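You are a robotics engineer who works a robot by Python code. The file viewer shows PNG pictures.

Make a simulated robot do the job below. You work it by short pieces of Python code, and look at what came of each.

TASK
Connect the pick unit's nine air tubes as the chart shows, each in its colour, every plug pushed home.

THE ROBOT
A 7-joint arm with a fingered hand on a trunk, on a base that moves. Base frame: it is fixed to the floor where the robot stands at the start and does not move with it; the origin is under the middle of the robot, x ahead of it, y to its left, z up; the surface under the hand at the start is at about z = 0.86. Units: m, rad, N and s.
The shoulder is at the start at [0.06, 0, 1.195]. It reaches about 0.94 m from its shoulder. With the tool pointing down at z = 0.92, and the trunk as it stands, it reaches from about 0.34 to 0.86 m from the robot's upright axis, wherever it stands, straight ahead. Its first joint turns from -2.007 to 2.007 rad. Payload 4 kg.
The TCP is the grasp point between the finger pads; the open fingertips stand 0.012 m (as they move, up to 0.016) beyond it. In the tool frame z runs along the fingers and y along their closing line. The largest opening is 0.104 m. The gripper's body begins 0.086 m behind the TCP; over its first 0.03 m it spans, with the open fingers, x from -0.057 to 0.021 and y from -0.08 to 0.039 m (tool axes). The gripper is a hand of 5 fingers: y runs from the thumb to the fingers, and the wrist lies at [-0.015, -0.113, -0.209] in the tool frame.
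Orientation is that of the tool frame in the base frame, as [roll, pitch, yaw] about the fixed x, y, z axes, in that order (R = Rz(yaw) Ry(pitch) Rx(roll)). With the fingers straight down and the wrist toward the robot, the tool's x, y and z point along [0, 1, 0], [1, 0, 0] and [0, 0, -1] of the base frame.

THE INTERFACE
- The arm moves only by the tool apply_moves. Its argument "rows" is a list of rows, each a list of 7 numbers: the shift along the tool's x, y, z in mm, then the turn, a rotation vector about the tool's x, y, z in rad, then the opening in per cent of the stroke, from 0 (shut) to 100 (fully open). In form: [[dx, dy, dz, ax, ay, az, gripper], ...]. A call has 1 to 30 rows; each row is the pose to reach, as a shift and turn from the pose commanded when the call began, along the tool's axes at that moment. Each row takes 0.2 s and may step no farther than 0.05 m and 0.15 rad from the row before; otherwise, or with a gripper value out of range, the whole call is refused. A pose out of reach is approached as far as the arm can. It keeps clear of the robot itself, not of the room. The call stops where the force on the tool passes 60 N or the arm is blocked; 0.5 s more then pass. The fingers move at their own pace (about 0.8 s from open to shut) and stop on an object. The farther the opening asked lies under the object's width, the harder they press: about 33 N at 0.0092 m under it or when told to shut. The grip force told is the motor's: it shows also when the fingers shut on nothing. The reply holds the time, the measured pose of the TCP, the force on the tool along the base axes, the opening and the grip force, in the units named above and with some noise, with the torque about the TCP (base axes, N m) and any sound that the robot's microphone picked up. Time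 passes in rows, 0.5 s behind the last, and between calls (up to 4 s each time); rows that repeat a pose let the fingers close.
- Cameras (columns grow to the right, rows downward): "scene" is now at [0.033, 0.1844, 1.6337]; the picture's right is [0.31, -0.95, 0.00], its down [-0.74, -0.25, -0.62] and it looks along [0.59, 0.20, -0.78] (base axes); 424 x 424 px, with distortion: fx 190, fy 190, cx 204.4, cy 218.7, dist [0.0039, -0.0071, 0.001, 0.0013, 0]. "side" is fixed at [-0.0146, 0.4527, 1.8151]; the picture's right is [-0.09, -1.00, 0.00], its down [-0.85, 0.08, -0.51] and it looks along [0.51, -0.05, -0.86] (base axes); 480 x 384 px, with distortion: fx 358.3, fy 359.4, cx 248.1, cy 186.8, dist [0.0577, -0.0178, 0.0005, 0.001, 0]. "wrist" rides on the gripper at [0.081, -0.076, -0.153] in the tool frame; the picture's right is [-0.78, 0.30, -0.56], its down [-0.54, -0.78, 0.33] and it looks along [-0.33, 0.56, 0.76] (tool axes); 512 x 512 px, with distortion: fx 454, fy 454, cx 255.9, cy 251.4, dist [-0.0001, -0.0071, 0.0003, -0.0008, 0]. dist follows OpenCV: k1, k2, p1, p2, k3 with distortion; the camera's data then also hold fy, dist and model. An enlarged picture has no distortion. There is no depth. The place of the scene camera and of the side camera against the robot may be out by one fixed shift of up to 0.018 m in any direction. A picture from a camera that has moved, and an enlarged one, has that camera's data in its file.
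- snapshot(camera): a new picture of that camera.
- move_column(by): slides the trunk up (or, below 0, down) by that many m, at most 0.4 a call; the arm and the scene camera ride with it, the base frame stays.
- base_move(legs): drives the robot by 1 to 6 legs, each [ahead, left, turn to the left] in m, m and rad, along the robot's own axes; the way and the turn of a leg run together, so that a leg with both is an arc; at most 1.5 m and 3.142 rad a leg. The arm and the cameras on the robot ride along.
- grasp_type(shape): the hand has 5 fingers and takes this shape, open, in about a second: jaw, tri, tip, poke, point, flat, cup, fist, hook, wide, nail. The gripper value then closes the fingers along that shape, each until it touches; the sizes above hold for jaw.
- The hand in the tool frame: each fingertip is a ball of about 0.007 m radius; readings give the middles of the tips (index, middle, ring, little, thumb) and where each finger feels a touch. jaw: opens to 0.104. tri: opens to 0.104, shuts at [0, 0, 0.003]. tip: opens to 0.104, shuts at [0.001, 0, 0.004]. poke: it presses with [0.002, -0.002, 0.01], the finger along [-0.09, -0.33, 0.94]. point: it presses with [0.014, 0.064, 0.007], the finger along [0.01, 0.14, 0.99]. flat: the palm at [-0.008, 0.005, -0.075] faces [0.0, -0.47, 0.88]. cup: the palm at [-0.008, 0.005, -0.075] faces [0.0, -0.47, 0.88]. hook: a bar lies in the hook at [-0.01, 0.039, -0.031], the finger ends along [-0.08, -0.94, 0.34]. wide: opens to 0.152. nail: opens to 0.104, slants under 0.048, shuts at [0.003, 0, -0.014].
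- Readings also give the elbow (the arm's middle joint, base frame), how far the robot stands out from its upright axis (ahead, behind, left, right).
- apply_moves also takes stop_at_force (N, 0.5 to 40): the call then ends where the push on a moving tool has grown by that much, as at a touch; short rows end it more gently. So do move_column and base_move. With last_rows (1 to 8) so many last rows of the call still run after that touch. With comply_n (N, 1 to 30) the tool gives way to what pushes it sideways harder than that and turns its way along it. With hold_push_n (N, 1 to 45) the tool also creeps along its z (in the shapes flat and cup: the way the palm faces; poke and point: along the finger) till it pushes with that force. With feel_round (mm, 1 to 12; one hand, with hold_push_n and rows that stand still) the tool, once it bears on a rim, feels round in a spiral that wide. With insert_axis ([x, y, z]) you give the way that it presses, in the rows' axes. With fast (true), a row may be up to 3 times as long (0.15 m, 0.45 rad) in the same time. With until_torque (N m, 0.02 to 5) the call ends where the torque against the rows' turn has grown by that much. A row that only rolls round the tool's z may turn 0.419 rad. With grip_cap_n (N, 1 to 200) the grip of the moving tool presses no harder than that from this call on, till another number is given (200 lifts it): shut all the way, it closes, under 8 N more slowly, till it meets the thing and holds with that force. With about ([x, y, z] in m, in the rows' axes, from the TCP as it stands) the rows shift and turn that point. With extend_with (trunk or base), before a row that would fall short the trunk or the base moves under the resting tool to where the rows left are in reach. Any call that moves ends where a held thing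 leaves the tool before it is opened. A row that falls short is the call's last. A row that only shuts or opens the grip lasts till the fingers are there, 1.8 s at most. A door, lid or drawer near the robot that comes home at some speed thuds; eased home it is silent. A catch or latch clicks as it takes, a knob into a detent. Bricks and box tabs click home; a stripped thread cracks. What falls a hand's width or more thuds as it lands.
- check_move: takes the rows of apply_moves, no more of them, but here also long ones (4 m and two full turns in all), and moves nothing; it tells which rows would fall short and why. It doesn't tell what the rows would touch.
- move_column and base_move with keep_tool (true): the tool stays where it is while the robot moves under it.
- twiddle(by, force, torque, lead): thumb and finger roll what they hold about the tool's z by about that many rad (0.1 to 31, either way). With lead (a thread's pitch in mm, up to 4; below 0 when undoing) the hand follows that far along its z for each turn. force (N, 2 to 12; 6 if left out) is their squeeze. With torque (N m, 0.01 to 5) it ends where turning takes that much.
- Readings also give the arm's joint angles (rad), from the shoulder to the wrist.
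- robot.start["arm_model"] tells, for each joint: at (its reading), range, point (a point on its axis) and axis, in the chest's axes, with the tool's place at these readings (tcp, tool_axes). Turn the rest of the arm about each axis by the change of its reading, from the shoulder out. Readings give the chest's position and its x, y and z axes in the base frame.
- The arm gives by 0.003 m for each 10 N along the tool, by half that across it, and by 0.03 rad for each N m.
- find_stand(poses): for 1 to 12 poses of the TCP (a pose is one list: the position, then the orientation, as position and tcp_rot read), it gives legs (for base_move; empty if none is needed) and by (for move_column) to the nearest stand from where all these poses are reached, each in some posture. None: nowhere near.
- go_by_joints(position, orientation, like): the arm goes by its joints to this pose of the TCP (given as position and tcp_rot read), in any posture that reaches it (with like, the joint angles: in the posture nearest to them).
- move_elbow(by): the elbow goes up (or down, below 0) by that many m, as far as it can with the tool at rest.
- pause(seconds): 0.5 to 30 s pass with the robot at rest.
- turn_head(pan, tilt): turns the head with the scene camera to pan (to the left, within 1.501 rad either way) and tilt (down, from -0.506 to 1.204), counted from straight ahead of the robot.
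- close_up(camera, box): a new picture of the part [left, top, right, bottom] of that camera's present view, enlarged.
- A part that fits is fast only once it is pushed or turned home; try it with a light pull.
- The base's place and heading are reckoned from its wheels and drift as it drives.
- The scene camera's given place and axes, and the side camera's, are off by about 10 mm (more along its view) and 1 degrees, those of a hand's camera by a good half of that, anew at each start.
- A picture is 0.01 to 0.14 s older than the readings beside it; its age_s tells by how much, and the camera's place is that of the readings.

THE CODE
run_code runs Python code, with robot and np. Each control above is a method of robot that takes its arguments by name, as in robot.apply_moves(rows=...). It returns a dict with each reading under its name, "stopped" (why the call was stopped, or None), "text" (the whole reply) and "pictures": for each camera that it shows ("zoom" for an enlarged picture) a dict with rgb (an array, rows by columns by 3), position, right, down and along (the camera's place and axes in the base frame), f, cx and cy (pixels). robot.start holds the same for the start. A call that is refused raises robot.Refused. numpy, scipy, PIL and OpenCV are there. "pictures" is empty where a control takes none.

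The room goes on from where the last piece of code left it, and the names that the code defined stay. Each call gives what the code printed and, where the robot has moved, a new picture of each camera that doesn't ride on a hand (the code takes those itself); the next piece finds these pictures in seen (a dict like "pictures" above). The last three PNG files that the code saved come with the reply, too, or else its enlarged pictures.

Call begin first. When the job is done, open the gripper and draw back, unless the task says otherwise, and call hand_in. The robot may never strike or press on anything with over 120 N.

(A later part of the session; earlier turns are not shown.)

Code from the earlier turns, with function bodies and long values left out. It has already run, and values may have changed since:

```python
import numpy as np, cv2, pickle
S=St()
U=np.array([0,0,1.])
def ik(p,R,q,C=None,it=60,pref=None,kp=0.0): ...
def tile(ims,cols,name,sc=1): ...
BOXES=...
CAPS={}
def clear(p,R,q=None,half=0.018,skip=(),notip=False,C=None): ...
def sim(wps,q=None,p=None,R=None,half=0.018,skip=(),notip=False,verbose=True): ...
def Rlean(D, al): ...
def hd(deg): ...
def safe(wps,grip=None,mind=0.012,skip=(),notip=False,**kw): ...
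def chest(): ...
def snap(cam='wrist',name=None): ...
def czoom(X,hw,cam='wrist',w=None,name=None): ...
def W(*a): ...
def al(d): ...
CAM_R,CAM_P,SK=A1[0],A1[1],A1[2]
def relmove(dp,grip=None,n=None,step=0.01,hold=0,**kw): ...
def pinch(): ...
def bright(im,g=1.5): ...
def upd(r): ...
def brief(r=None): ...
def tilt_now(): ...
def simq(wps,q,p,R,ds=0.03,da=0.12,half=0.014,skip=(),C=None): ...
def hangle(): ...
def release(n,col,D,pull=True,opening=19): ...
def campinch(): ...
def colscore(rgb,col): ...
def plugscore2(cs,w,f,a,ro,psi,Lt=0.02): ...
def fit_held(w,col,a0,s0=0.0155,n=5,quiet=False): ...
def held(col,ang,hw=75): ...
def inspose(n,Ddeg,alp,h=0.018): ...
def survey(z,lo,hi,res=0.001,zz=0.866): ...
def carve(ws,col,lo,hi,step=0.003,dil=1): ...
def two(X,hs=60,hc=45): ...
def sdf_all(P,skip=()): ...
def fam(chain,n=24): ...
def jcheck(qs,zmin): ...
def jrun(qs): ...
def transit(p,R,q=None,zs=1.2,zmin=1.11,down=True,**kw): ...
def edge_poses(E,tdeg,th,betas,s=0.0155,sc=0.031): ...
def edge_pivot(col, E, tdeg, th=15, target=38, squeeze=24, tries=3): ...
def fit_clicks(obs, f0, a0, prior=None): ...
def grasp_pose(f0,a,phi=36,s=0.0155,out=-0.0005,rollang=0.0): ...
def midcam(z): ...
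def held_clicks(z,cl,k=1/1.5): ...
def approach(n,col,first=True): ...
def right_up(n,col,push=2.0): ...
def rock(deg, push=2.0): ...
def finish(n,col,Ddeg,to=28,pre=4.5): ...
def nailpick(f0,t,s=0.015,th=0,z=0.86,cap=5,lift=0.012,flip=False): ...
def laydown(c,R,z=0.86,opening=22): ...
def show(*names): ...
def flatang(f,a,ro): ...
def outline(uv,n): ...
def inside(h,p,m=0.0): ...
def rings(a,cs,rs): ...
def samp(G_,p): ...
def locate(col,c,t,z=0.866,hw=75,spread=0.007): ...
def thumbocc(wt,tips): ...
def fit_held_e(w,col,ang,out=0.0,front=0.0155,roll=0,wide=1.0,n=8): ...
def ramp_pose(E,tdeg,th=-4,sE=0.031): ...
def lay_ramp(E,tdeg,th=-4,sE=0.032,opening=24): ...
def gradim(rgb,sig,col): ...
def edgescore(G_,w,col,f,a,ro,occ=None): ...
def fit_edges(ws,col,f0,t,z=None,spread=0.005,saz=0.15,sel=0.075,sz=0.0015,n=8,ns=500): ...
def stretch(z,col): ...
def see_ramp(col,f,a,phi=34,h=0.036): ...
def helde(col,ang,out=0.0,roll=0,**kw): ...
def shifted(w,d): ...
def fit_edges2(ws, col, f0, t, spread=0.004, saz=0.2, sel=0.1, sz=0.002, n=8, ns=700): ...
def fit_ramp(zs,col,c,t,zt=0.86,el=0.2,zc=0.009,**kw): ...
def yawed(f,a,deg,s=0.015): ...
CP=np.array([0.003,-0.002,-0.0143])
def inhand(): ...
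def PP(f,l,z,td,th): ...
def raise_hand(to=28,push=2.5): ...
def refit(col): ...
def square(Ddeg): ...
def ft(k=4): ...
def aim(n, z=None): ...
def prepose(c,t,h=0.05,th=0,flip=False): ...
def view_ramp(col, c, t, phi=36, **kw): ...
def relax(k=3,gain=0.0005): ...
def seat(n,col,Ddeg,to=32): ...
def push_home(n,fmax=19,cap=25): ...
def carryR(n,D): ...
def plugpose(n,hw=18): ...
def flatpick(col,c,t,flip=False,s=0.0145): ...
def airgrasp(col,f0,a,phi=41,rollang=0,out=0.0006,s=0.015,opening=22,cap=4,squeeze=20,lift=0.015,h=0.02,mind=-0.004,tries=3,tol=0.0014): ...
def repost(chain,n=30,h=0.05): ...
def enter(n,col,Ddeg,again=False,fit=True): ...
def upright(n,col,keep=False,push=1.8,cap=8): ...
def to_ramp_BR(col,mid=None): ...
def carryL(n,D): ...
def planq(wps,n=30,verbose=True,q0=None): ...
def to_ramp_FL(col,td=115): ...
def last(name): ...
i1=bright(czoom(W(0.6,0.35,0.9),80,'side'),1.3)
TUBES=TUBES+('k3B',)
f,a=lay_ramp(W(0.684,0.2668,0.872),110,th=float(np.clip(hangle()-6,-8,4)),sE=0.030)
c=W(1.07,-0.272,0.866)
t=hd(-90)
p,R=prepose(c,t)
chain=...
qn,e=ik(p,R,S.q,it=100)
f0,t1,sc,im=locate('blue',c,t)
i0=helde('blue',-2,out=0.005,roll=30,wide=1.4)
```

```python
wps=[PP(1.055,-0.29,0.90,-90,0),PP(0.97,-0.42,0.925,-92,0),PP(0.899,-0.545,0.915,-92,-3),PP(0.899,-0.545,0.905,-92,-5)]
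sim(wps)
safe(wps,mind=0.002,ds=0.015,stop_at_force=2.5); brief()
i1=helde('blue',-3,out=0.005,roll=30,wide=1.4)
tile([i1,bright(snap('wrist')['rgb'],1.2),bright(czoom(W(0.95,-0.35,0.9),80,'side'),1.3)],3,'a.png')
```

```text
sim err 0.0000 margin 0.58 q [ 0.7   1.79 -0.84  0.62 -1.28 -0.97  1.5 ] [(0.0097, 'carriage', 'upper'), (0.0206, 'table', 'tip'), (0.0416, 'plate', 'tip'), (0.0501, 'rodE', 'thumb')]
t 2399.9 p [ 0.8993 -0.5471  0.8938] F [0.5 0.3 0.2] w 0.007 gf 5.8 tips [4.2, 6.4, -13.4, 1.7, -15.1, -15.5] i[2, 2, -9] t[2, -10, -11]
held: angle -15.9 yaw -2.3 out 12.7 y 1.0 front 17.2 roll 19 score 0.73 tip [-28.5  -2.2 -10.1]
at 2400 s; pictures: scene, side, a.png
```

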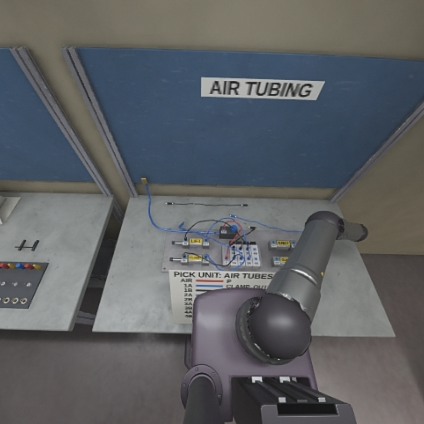

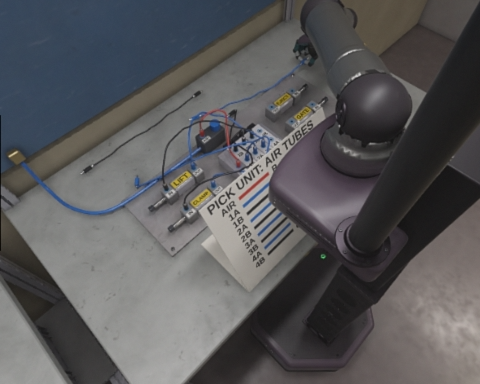

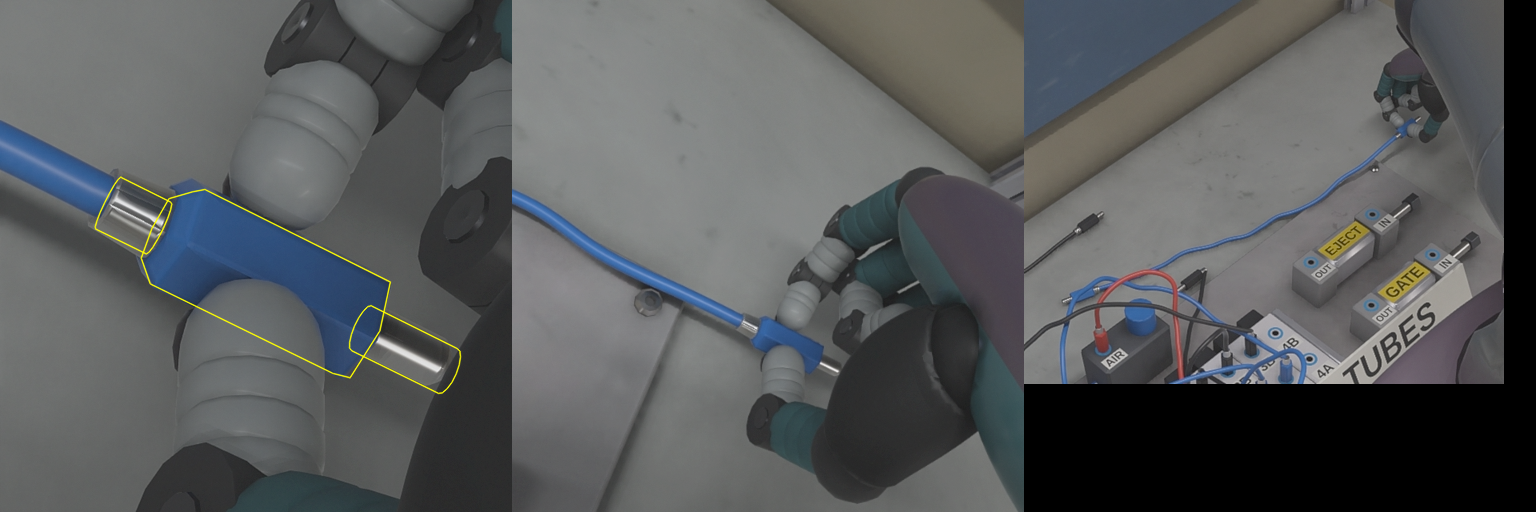

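```python
last('fit_held_e')
ims=[helde('blue',a_,out=0.0055,roll=30,wide=0.7,front=0.0165) for a_ in (-3,-10)]
tile(ims,2,'a.png')
```

```text
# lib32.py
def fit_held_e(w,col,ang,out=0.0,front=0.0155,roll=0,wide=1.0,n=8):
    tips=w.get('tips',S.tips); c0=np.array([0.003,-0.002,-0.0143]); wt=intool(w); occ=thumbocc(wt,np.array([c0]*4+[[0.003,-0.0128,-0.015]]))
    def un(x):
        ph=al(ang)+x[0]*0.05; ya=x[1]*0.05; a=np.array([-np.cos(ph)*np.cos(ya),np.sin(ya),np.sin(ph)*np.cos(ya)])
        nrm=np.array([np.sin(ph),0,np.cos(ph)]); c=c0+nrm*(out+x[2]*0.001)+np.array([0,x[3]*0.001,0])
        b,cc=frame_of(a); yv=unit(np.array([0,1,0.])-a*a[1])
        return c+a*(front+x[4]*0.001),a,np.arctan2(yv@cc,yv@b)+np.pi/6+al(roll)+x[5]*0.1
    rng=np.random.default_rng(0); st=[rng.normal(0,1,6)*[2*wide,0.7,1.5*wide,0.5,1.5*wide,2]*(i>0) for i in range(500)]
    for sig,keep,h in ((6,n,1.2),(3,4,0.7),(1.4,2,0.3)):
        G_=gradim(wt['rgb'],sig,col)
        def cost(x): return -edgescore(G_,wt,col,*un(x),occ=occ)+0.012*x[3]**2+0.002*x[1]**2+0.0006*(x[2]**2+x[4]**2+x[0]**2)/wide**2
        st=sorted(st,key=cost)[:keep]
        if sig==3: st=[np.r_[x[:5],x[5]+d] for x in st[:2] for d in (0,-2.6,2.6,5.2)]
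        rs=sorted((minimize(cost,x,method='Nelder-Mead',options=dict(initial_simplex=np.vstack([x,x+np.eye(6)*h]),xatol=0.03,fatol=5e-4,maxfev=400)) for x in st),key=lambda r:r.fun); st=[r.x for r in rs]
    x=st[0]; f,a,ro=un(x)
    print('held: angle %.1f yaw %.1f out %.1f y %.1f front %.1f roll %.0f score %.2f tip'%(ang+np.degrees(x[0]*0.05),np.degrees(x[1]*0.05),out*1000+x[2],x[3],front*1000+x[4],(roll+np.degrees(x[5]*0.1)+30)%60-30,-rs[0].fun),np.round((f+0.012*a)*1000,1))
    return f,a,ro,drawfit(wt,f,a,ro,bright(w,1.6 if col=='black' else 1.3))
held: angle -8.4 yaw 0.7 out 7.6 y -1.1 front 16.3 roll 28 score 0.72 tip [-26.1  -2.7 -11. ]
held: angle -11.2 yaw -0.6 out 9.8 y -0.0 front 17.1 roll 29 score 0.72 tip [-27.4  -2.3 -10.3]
at 2400 s; pictures: a.png
```

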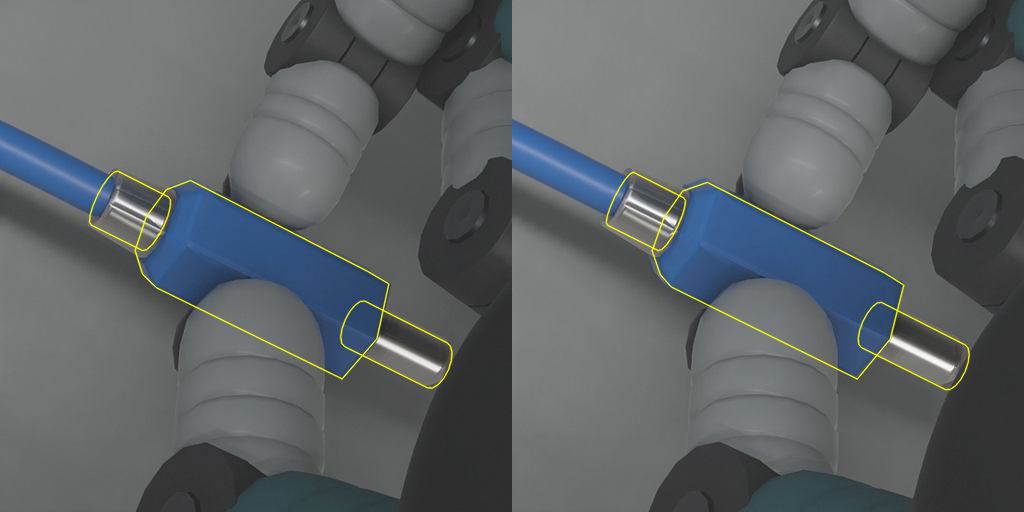

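```python
i0=helde('blue',-6,out=0.005,roll=30,wide=0.5,front=0.016)
f,a=lay_ramp(W(0.902,-0.5118,0.872),-94,th=float(np.clip(hangle()-5,-11,2)),sE=0.033)
f1,a1,fl,ims=see_ramp('blue',f,a,phi=40)
tile([i0]+ims,3,'a.png')
```

```text
held: angle -8.3 yaw 0.8 out 7.4 y -1.1 front 16.3 roll 28 score 0.72 tip [-26.1  -2.7 -11. ]
Traceback (most recent call last):
  File "code294", line 2, in <module>
    f,a=lay_ramp(W(0.902,-0.5118,0.872),-94,th=float(np.clip(hangle()-5,-11,2)),sE=0.033)
        ~~~~~~~~^^^^^^^^^^^^^^^^^^^^^^^^^^^^^^^^^^^^^^^^^^^^^^^^^^^^^^^^^^^^^^^^^^^^^^^^^
RuntimeError: unsafe: err 0.0000 [(-0.0001, 'carriage', 'upper'), (0.0271, 'plate', 'tip'), (0.0303, 'table', 'tip'), (0.046, 'rodE', 'thumb')] q [ 0.7035  1.7889 -0.8046  0.599  -1.3214 -1.011   1.6025]
at 2400 s; pictures: 2980_zoom.png
```

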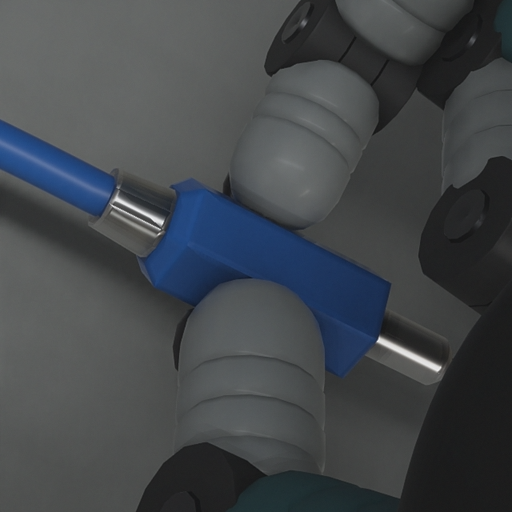

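```python
last('clear'); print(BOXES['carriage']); print(chest()); last('upd'); last('path'); last('goto')
```

```text
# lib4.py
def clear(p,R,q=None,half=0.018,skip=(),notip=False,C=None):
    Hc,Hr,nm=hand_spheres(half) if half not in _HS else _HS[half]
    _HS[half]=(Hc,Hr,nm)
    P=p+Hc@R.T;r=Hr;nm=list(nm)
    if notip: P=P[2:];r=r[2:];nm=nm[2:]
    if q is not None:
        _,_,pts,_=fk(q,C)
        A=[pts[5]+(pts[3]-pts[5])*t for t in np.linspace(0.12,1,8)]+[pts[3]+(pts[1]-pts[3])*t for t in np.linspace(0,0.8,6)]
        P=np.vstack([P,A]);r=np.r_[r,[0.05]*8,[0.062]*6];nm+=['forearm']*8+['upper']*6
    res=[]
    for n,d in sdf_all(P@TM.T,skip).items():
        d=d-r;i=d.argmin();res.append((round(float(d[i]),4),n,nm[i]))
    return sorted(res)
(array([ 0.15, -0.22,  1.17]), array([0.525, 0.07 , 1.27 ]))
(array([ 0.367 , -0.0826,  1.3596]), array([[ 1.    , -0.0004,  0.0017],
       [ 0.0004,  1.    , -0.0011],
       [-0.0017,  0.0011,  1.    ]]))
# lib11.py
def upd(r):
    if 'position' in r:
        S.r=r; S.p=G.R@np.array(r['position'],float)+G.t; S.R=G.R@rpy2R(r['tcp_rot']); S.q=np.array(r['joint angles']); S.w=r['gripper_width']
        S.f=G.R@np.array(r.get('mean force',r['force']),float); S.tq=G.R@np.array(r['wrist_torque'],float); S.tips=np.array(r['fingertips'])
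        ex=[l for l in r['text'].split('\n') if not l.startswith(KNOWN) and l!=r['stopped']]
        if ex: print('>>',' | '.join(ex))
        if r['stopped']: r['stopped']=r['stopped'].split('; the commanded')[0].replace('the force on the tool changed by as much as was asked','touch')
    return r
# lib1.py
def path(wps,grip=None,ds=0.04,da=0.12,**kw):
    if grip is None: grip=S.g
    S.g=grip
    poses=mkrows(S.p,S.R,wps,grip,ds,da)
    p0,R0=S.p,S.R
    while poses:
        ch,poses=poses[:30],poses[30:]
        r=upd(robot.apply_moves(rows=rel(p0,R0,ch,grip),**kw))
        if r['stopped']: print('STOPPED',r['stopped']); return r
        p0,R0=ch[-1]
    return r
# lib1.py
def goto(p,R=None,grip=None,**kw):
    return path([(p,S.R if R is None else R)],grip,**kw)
at 2400 s; pictures: none, as the robot has not moved
```

```python
def trunk(by):
    z0=chest()[0][2]; r=upd(robot.move_column(by=float(by),keep_tool=True)); dz=chest()[0][2]-z0
    lo,hi=BOXES['carriage']; BOXES['carriage']=(lo+dz*U,hi+dz*U); print('trunk',round(dz,3),chest()[0],r['stopped'])
trunk(-0.06); brief(); print(S.q, clear(S.p,S.R,S.q)[:3])
i0=helde('blue',-6,out=0.005,roll=30,wide=0.5,front=0.016)
f,a=lay_ramp(W(0.902,-0.5118,0.872),-94,th=float(np.clip(hangle()-5,-11,2)),sE=0.033)
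f1,a1,fl,ims=see_ramp('blue',f,a,phi=40)
tile([i0]+ims,3,'a.png')
```

```text
trunk -0.061 [ 0.3668 -0.0838  1.299 ] None
t 2401.6 p [ 0.8993 -0.5473  0.894 ] F [ 0.7 -0.3  0.3] w 0.007 gf 5.8 tips [4.2, 6.4, -13.4, 1.7, -15.1, -15.5] i[1, 2, -9] t[2, -10, -11]
[ 0.623  1.609 -0.834  0.833 -1.33  -1.038  1.482] [(0.0227, 'carriage', 'upper'), (0.0403, 'table', 'tip'), (0.0452, 'plate', 'tip')]
held: angle -7.7 yaw 1.1 out 6.4 y -1.6 front 15.9 roll 27 score 0.71 tip [-25.5  -3.1 -11.7]
t 2407.0 p [ 0.9041 -0.5287  0.8581] F [0.8 0.5 0.4] w 0.007 gf 6.0 tips [4.0, 6.5, -13.3, 1.3, -15.8, -14.2] i[1, 2, -10] t[2, -11, -10]
ferrule at [ 0.9014 -0.5108  0.8673]
ramp f [ 0.8965 -0.5426  0.8652] az -98.6 el -11.6 mid z 0.8683 flat -29 score 0.70 shift [ 0.5 -0.2]
at 2412 s; pictures: scene, side, a.png
```

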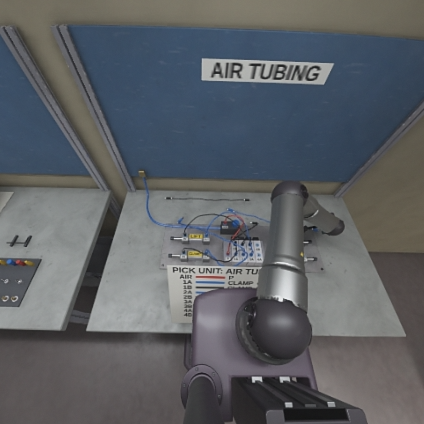

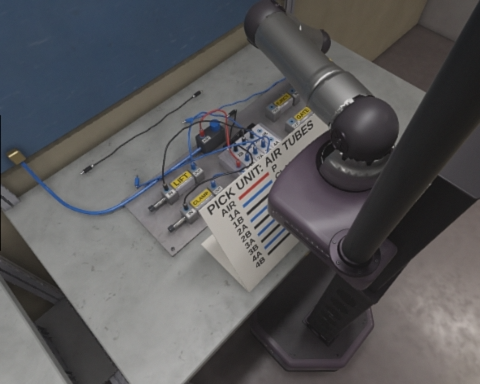

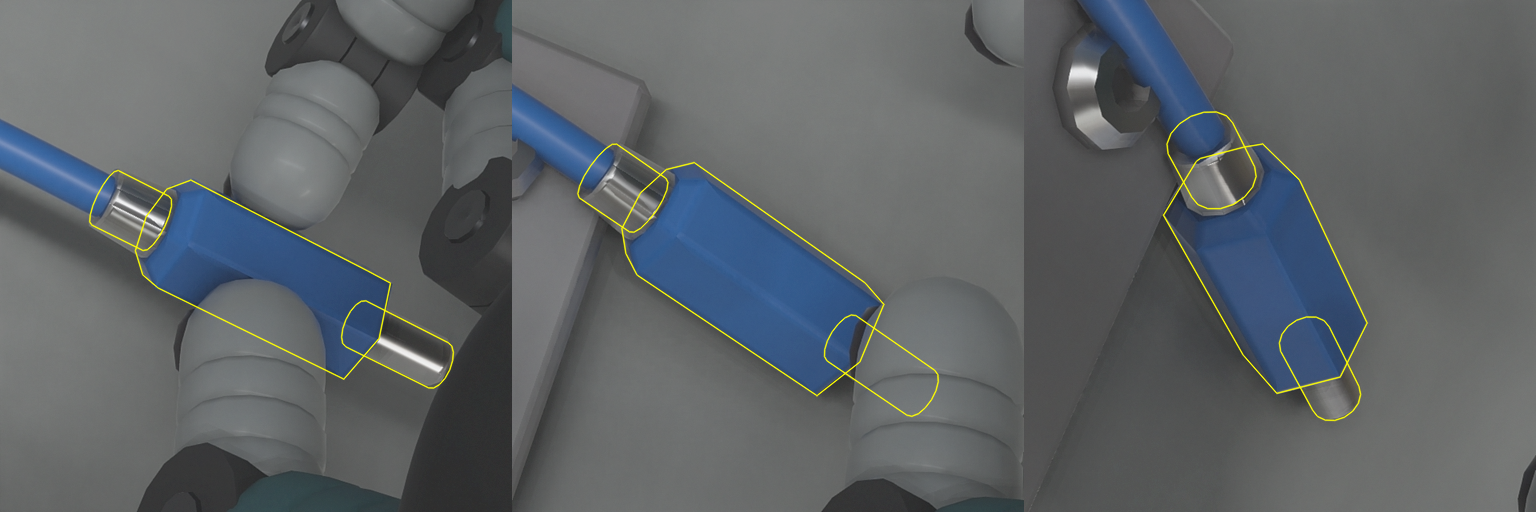

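```python
f2,a2=yawed(f1,a1,5)
pg,Rg,nr=grasp_pose(f2,a2,phi=42,s=0.015,out=0.0006,rollang=-5); qg=ik(pg,Rg,S.q,it=60)[0]; print(np.round(qg,2),clear(pg,Rg,qg)[:5])
ok,ims=airgrasp('blue',f2,a2,phi=42,rollang=-5,out=0.0006)
print(ok); tile(ims,len(ims),'a.png')
```

```text
[ 0.27  1.66 -0.85  1.19 -0.72 -0.53  0.72] [(-0.0008, 'table', 'tip'), (0.0068, 'plate', 'thumb'), (0.0218, 'EJECT_IN', 'cam'), (0.0225, 'EJECT', 'cam'), (0.0236, 'rodE', 'thumb')]
left over 0.8 mm
t 2420.9 p [ 0.8995 -0.5388  0.8583] F [ 0.1 -0.2  1.4] w 0.009 gf 3.0 tips [3.9, 10.4, -13.8, 2.7, -15.1, -14.3] i[4, 6, -13] t[3, -8, -13]
held: angle 40.3 yaw -0.9 out 1.1 y 1.4 front 14.9 roll -8 score 0.51 tip [-16.8  -1.    4. ]
t 2422.4 p [ 0.8995 -0.538   0.8586] F [-0.   0.   1.7] w 0.0068 gf 9.4 tips [3.8, 8.9, -14.4, 2.7, -15.1, -14.3] i[1, 4, -10] t[1, -8, -11]
t 2423.5 p [ 0.8995 -0.5393  0.8741] F [ 0.4 -0.  -0.8] w 0.0064 gf 9.2 tips [3.0, 9.5, -13.1, 3.0, -13.2, -14.9] i[2, 4, -12] t[3, -8, -13]
held: angle 38.6 yaw -2.6 out 1.0 y 0.9 front 13.9 roll -8 score 0.60 tip [-16.6  -2.3   2.7]
True
at 2424 s; pictures: scene, side, a.png
```

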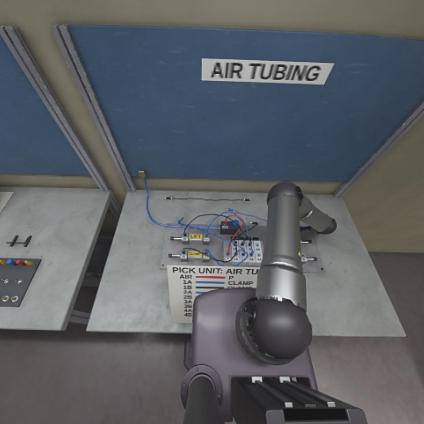

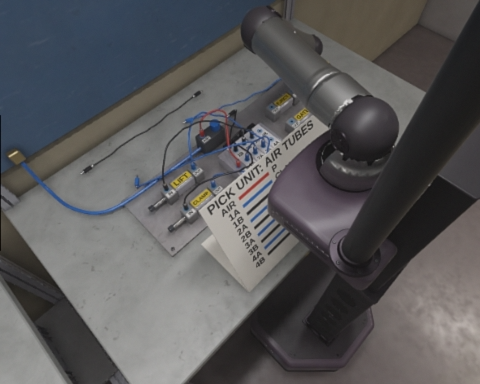

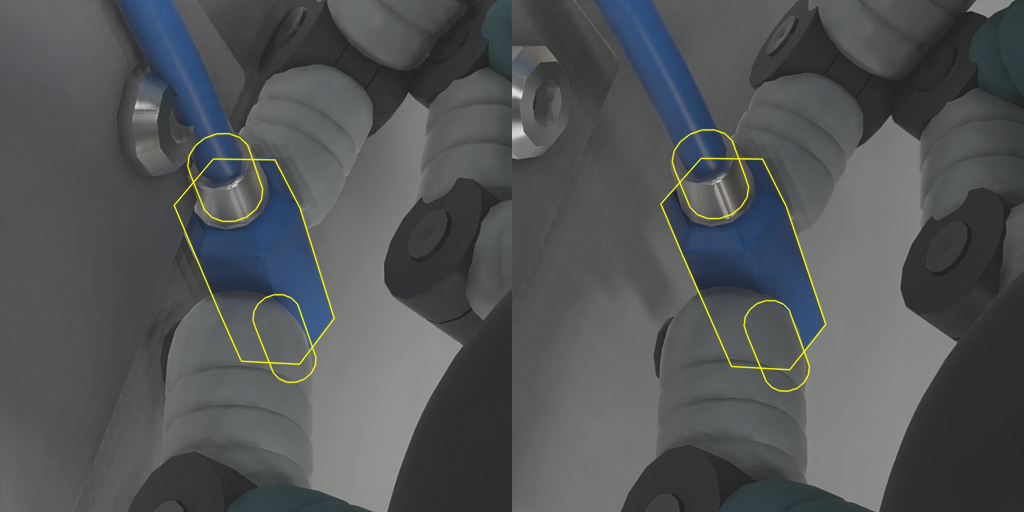

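```python
n='4A'; D=-45
p1,R1=inspose(n,D,47,0.018)
w1=[PP(0.89,-0.52,0.95,-92,22),PP(0.80,-0.41,1.03,-85,0),PP(0.73,-0.29,1.05,-62,-30),(W(p1[0]-0.005,p1[1]-0.035,1.0),R1)]
w2=[(p1+0.02*hd(-80)+0.015*U,R1),(p1,R1)]
sim(w1+w2,skip=TUBES); print(simq(w1+w2,S.q,S.p,S.R))
```

```text
sim err 0.0000 margin 0.28 q [ 0.26  1.43 -0.61  1.53 -1.85 -1.63  1.07] [(0.0061, 'plug3B', 'idx'), (0.0132, 'plug3A', 'tip'), (0.0222, 'manif', 'knuckle'), (0.0291, 'plate', 'tip')]
(np.float64(6.126032699507705e-06), 0.28496012743987675, np.float64(0.10637032130518692), np.float64(0.6005522772936296), array([ 0.2621,  1.4251, -0.6112,  1.5337, -1.8544, -1.6295,  1.0695]))
at 2424 s; pictures: none, as the robot has not moved
```

```python
for Dd in (-30,-38,-45,-52,-60,-70,-80,-90):
    out=[]
    for alp,h in ((47,-0.004),(30,-0.012)):
        R=Rlean(hd(Dd),al(alp)); p=SK[n]+(0.027+h)*U-R@CP; out.append([c for c in clear(p,R,None,half=0.012,skip=TUBES) if c[1].startswith('plug') or c[2] not in ('tip',)][:3])
    print(Dd,out)
```

```text
-30 [[(0.0013, 'manif', 'knuckle'), (0.0055, 'plug3A', 'idx'), (0.0065, 'plug3B', 'idx')], [(0.0037, 'plug3A', 'idx'), (0.0079, 'plug3B', 'idx'), (0.0202, 'solen', 'knuckle')]]
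-38 [[(0.0013, 'manif', 'knuckle'), (0.006, 'plug3B', 'idx'), (0.0093, 'plug3A', 'idx')], [(0.0053, 'plug3B', 'idx'), (0.0075, 'plug3A', 'idx'), (0.021, 'solen', 'knuckle')]]
-45 [[(0.0013, 'manif', 'knuckle'), (0.0071, 'plug3B', 'idx'), (0.0111, 'plug3A', 'tip')], [(0.0046, 'plug3B', 'idx'), (0.0108, 'plug3A', 'idx'), (0.0235, 'solen', 'knuckle')]]
-52 [[(0.0017, 'manif', 'knuckle'), (0.0096, 'plug3B', 'idx'), (0.0127, 'plug3A', 'tip')], [(0.0056, 'plug3B', 'idx'), (0.0128, 'plug3A', 'tip'), (0.0275, 'solen', 'knuckle')]]
-60 [[(0.0051, 'manif', 'knuckle'), (0.0137, 'plug3B', 'idx'), (0.0146, 'plug3A', 'tip')], [(0.0085, 'plug3B', 'idx'), (0.0147, 'plug3A', 'tip'), (0.0246, 'chart', 'cam')]]
-70 [[(0.0062, 'manif', 'knuckle'), (0.0171, 'plug3A', 'tip'), (0.0193, 'plug3B', 'idx')], [(0.0138, 'plug3B', 'idx'), (0.0171, 'plug3A', 'tip'), (0.0181, 'chart', 'cam')]]
-80 [[(0.0076, 'manif', 'knuckle'), (0.0195, 'plug3A', 'tip'), (0.0247, 'plug3B', 'idx')], [(0.014, 'chart', 'cam'), (0.0196, 'plug3A', 'tip'), (0.0203, 'plug3B', 'idx')]]
-90 [[(0.0098, 'manif', 'knuckle'), (0.0138, 'chart', 'cam'), (0.0201, 'plug3A', 'tip')], [(0.0122, 'chart', 'cam'), (0.02, 'plug3A', 'tip'), (0.0264, 'plug3B', 'idx')]]
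at 2424 s; pictures: none, as the robot has not moved
```

```python
D=-62
p1,R1=inspose(n,D,49,0.018)
w1=[PP(0.89,-0.52,0.95,-92,22),PP(0.80,-0.41,1.03,-85,0),PP(0.74,-0.29,1.05,-70,-30),(W(p1[0]+0.002,p1[1]-0.035,1.0),R1)]
w2=[(p1+0.015*hd(-80)+0.015*U,R1),(p1,R1)]
sim(w1+w2,skip=TUBES)
safe(w1+w2,mind=0.002,ds=0.015,stop_at_force=2.5,skip=TUBES); brief()
i0=refit('blue'); print(tilt_now())
tile([i0,bright(czoom(W(0.85,-0.15,0.93),60,'side'),1.3),bright(czoom(W(0.88,-0.1,0.92),40,'scene'),1.3)],3,'a.png')
```

```text
sim err 0.0000 margin 0.32 q [ 0.34  1.41 -0.58  1.65 -1.7  -1.6   1.12] [(0.0154, 'plug3B', 'idx'), (0.0197, 'plug3A', 'tip'), (0.0222, 'manif', 'knuckle'), (0.0291, 'plate', 'tip')]
t 2445.5 p [ 0.7279 -0.1813  0.9448] F [-0.4 -0.3  0.5] w 0.0064 gf 9.4 tips [4.1, 8.3, -13.4, 2.3, -12.9, -15.1] i[3, 4, -13] t[2, -8, -13]
held: angle 32.5 yaw -0.9 out 0.9 y 1.0 front 14.8 roll -11 score 0.49 tip [-19.1  -1.5   0.8]
[ 2.8549 -8.0919]
at 2446 s; pictures: scene, side, a.png
```

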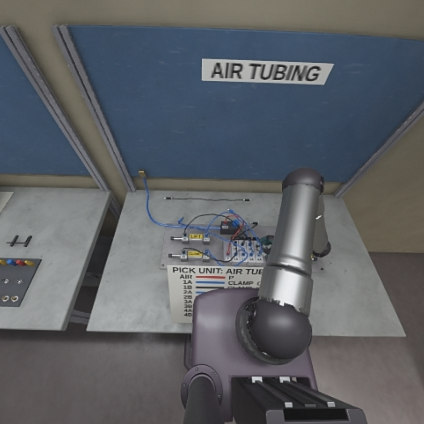

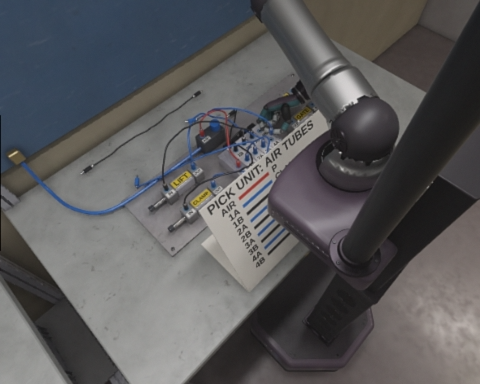

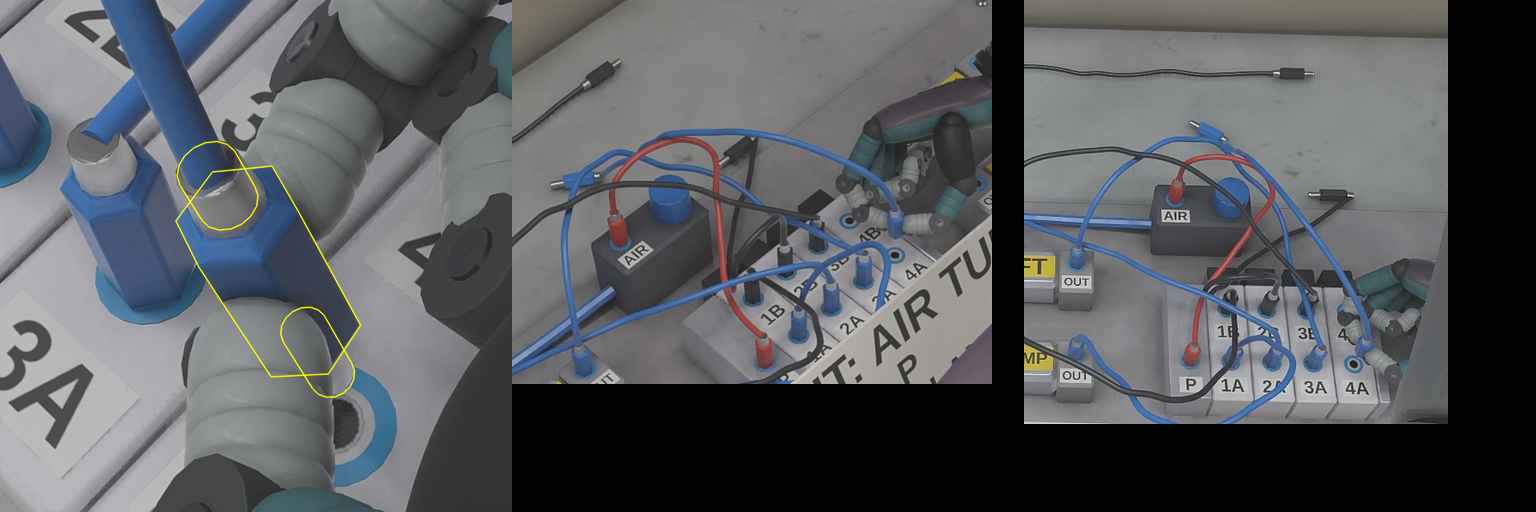

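```python
ok,ims=enter(n,'blue',D,fit=False); brief()
tile(ims,len(ims),'a.png')
```

```text
hole off [-0.8 -0.3] score 0.46 tip->hole [ -1.1   2.1 -15.8] tilt [ 2.9 -8.1]
  hole off [-0.4  1.3] score 0.56 tip->hole [-0.2 -0.1 -7.9] tilt [ 2.9 -8.1]
  hole off [ 0.8 -0. ] score 0.56 tip->hole [ 0.3 -0.4 -4.7] tilt [ 2.9 -7.8]
STOPPED stopped in row 9: touch
t 2450.3 p [ 0.7279 -0.1793  0.9261] F [0.1 0.7 0.2] w 0.007 gf 10.9 tips [3.4, 9.2, -13.4, 2.3, -12.9, -15.1] i[2, 4, -12] t[2, -8, -13]
  hole off [0.1 0.5] score 0.46 tip->hole [-0.7 -0.2  2.9] tilt [ 2.9 -7.9]
  hole off [0.1 0.5] score 0.46 tip->hole [-0.7 -0.2  2.9] tilt [ 2.9 -7.9]
entered
t 2450.3 p [ 0.7279 -0.1793  0.9261] F [0.1 0.7 0.2] w 0.007 gf 10.9 tips [3.4, 9.2, -13.4, 2.3, -12.9, -15.1] i[2, 4, -12] t[2, -8, -13]
at 2450 s; pictures: scene, side, a.png
```

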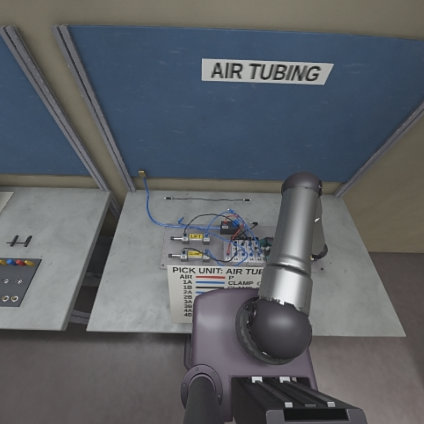

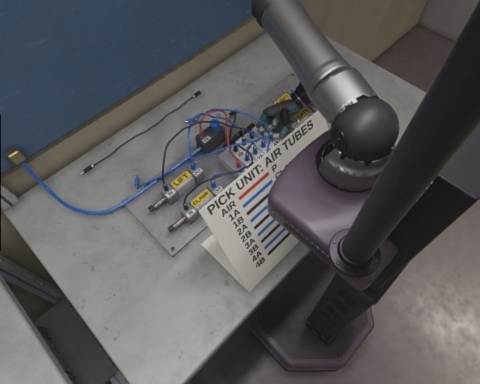

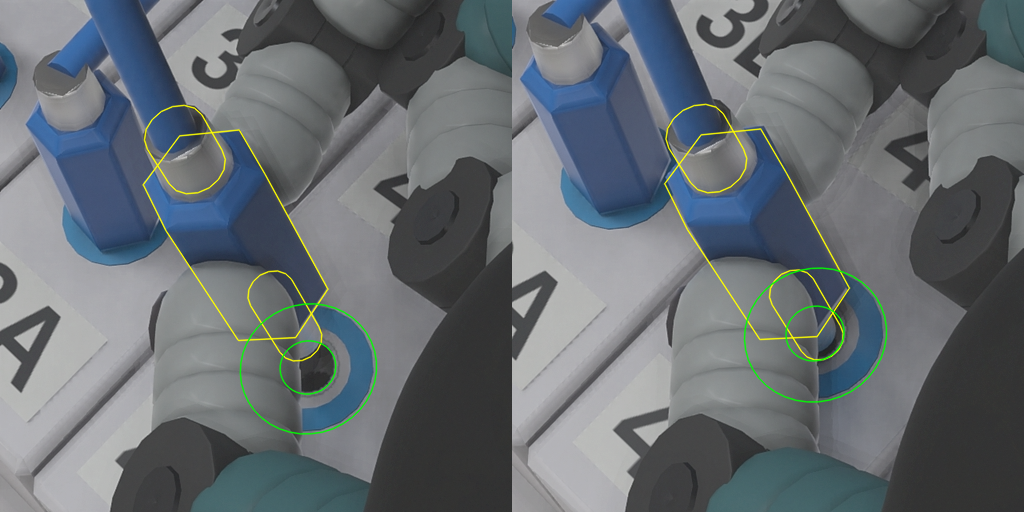

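```python
ok,ims=upright(n,'blue'); print(ok); d=pinch()-SK[n]; print('pinch rel', np.round(d*1000,1),'alongD',round(d@hd(D)*1000,1))
tile(ims+plugpose(n),3,'a.png')
```

```text
STOPPED stopped in row 6: touch
t 2455.5 p [ 0.7278 -0.1848  0.9252] F [ 0.2  0.6 -0.1] w 0.0074 gf 8.4 tips [2.8, 10.4, -13.2, 1.9, -13.2, -14.6] i[1, 4, -11] t[2, -8, -14]
  hole off [-0.  -0.4] score 0.24 tip->hole [ 0.1 -0.8  5.3] tilt [-1.2  2.9]
True
pinch rel [-0.8 -1.8 22.3] alongD 1.2
at 2456 s; pictures: scene, side, a.png
```

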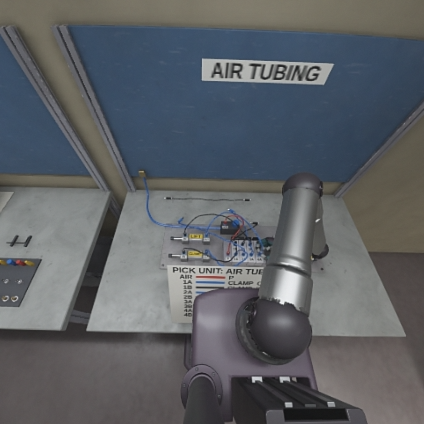

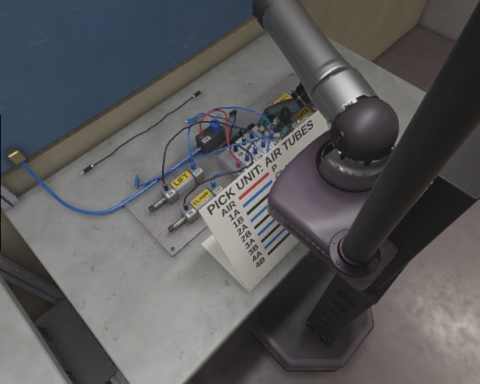

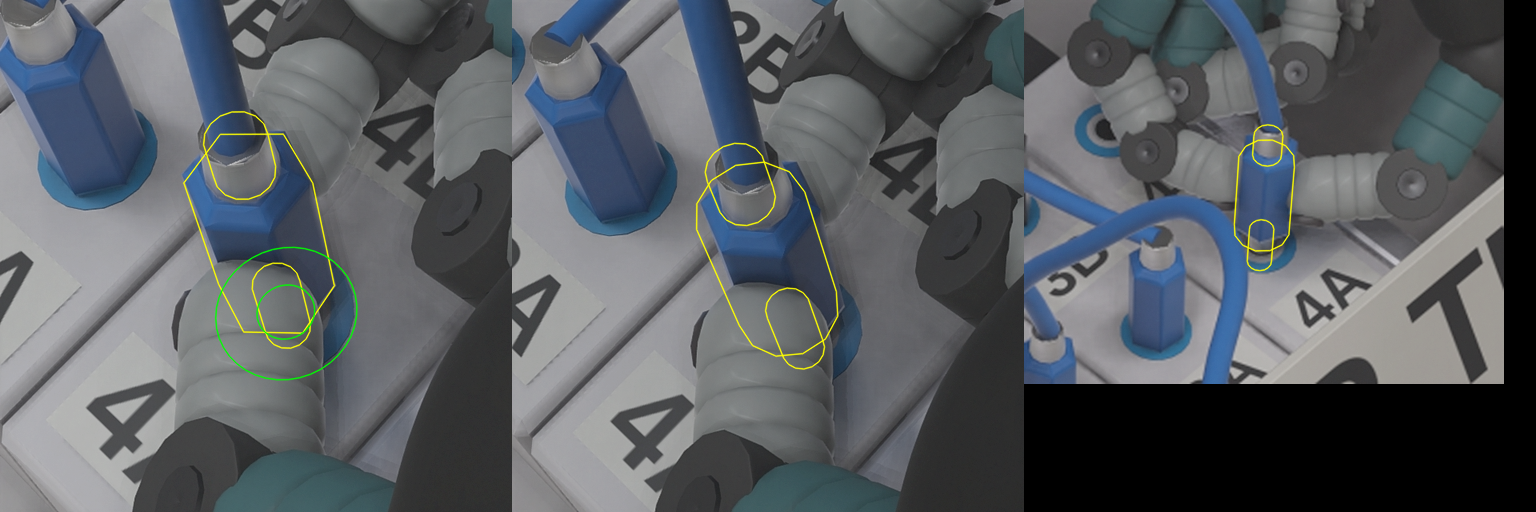

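```python
raise_hand(34,push=2.0); brief(); relax(2); brief()
d=pinch()-SK[n]; print('pinch rel', np.round(d*1000,1),'alongD',round(d@hd(D)*1000,1),'alongY',round(d@hd(D+90)*1000,1))
tile(plugpose(n),2,'a.png')
```

```text
t 2457.6 p [ 0.7308 -0.1865  0.9217] F [0.7 0.8 2.2] w 0.0076 gf 6.3 tips [3.7, 10.0, -14.5, 1.9, -13.2, -14.6] i[1, 5, -11] t[2, -7, -14]
t 2459.8 p [ 0.7304 -0.1865  0.9212] F [0.5 0.1 1.9] w 0.0078 gf 3.2 tips [3.7, 10.1, -15.0, 3.3, -13.9, -14.8] i[1, 4, -12] t[3, -8, -15]
pinch rel [-0.2 -0.6 21.7] alongD 0.4 alongY -0.5
at 2460 s; pictures: scene, side, a.png
```

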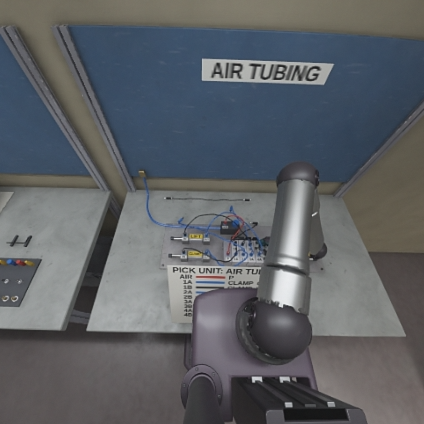

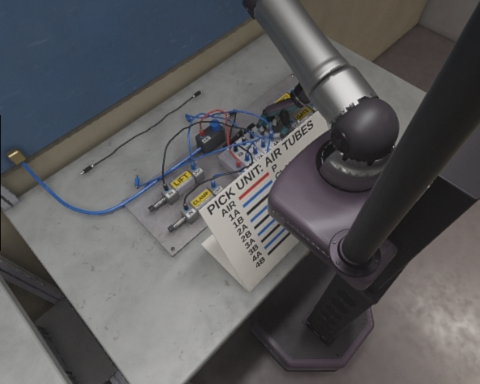

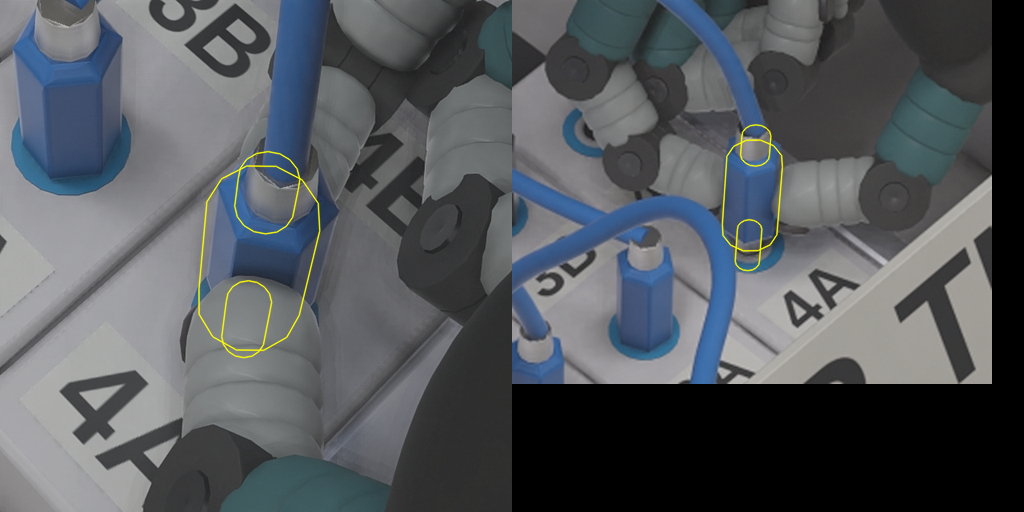

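```python
relmove(-0.0007*hd(D+90)-0.0006*hd(D),n=1,hold=1,grip_cap_n=8); brief()
ok=push_home(n,fmax=17); brief()
tile(plugpose(n),2,'a.png')
```

```text
t 2460.8 p [ 0.7294 -0.1849  0.9222] F [0.8 0.3 1. ] w 0.0077 gf 3.4 tips [3.7, 10.1, -15.0, 3.3, -13.9, -14.8] i[2, 4, -12] t[3, -8, -15]
>> heard: snap
push [(20.6, 3.0), (19.3, 3.8), (18.9, 6.1), (18.4, 7.8), (16.9, 10.7), (17.3, 12.8), (14.2, 9.7), (13.3, 10.0), (13.2, 11.2)] snap
t 2470.6 p [ 0.7309 -0.1866  0.9127] F [ 0.3  1.2 11.2] w 0.0075 gf 24.5 tips [3.5, 10.4, -14.3, 4.1, -12.8, -15.1] i[-1, 4, -9] t[1, -8, -10]
at 2471 s; pictures: scene, side, a.png
```

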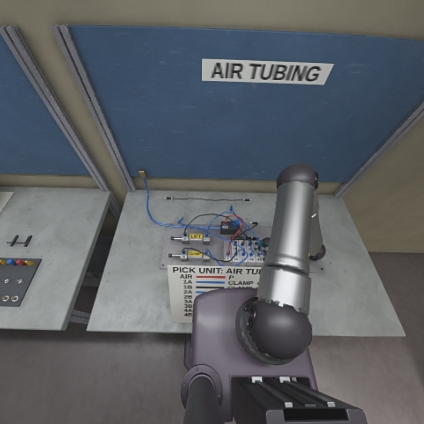

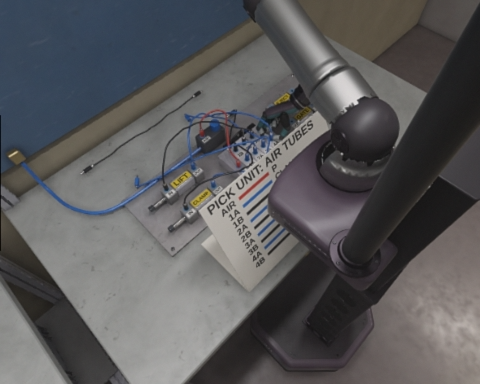

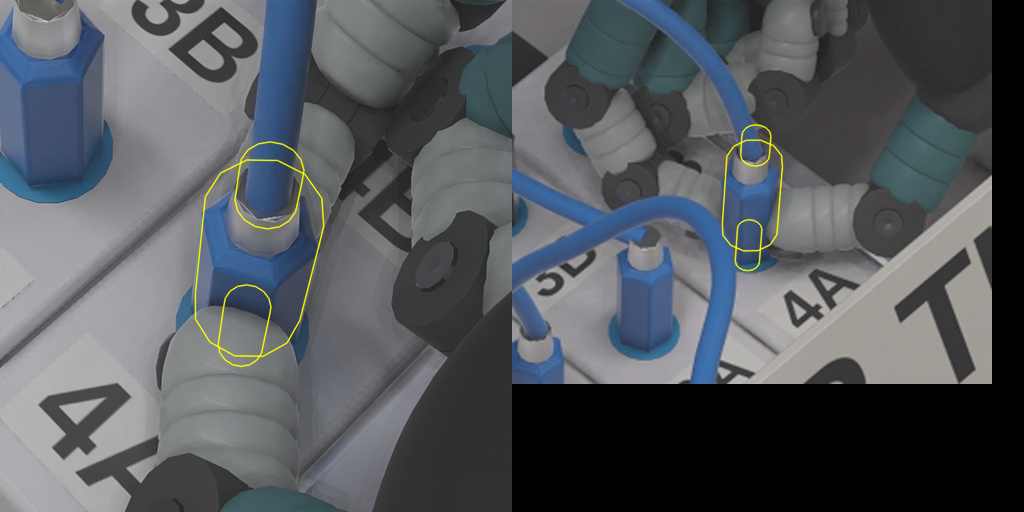

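```python
release(n,'blue',hd(-65))
safe([(S.p+0.05*U+0.06*hd(-70),S.R)],mind=-0.004,skip=TUBES); brief()
ws=snap('side'); wc=snap('scene')
tile([bright(czoom(SK['4A']+0.02*U,25,'side'),1.4),bright(czoom(W(0.92,-0.1,0.9),55,'side'),1.3),bright(czoom(W(0.92,-0.1,0.9),36,'scene'),1.3)],3,'a.png'); print(S.q)
```

```text
pull -2.5 N, rose 0.8 mm
t 2482.5 p [ 0.7658 -0.2728  1.0344] F [-0.4 -0.7  0.3] w 0.0202 gf 0.2 tips [2.0, 17.8, -13.1, 1.9, -17.6, -14.8] 
[ 0.339  1.171 -0.75   1.635 -1.758 -1.597  1.143]
at 2482 s; pictures: scene, side, a.png
```

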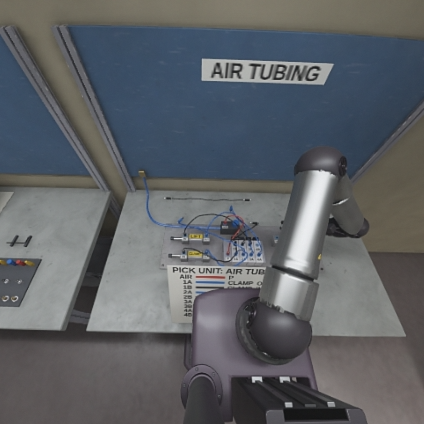

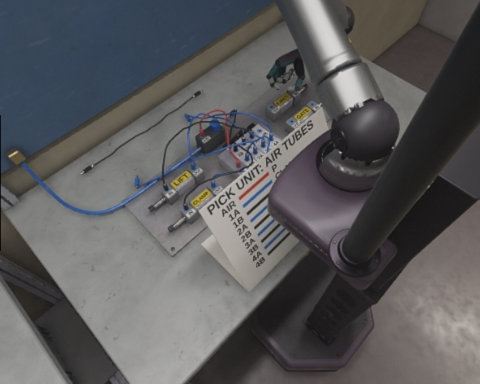

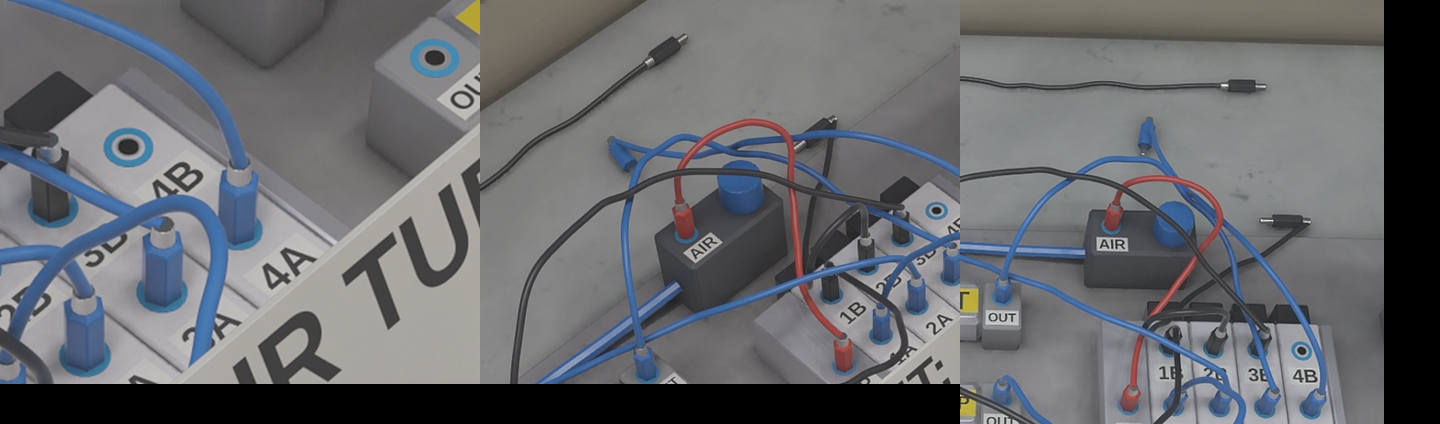

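```python
CAPS['b4A']=[(W(0.7315,-0.1915,0.95),W(0.76,-0.18,1.0),0.003),(W(0.76,-0.18,1.0),W(0.87,-0.13,1.0),0.003),(W(0.87,-0.13,1.0),W(1.02,-0.07,0.875),0.003)]
CAPS['blue2']=[(W(0.826,0.052,0.95),W(0.89,0.02,1.0),0.003),(W(0.89,0.02,1.0),W(0.91,-0.07,1.0),0.003),(W(0.91,-0.07,1.0),W(0.732,-0.155,0.955),0.003)]
TUBES=TUBES+('b4A',)
wps=[(W(0.88,-0.33,1.10),S.R),PP(1.0,-0.25,1.05,-70,-10),PP(1.03,-0.15,0.99,-70,-10)]
sim(wps); safe(wps,mind=0.01)
w=snap('wrist'); z=czoom(W(1.0,-0.07,0.87),110)
tile([bright(w['rgb'],1.2),bright(z,1.3)],2,'a.png'); print(S.q)
```

```text
sim err 0.0000 margin 0.31 q [-0.1   1.27 -0.65  1.32 -1.39 -0.91  1.47] [(0.0576, 'carriage', 'upper'), (0.0807, 'wall', 'palm'), (0.0842, 'b4A', 'thumb'), (0.1092, 'airblk', 'thumb')]
[-0.096  1.283 -0.656  1.304 -1.389 -0.918  1.48 ]
at 2485 s; pictures: scene, side, a.png
```

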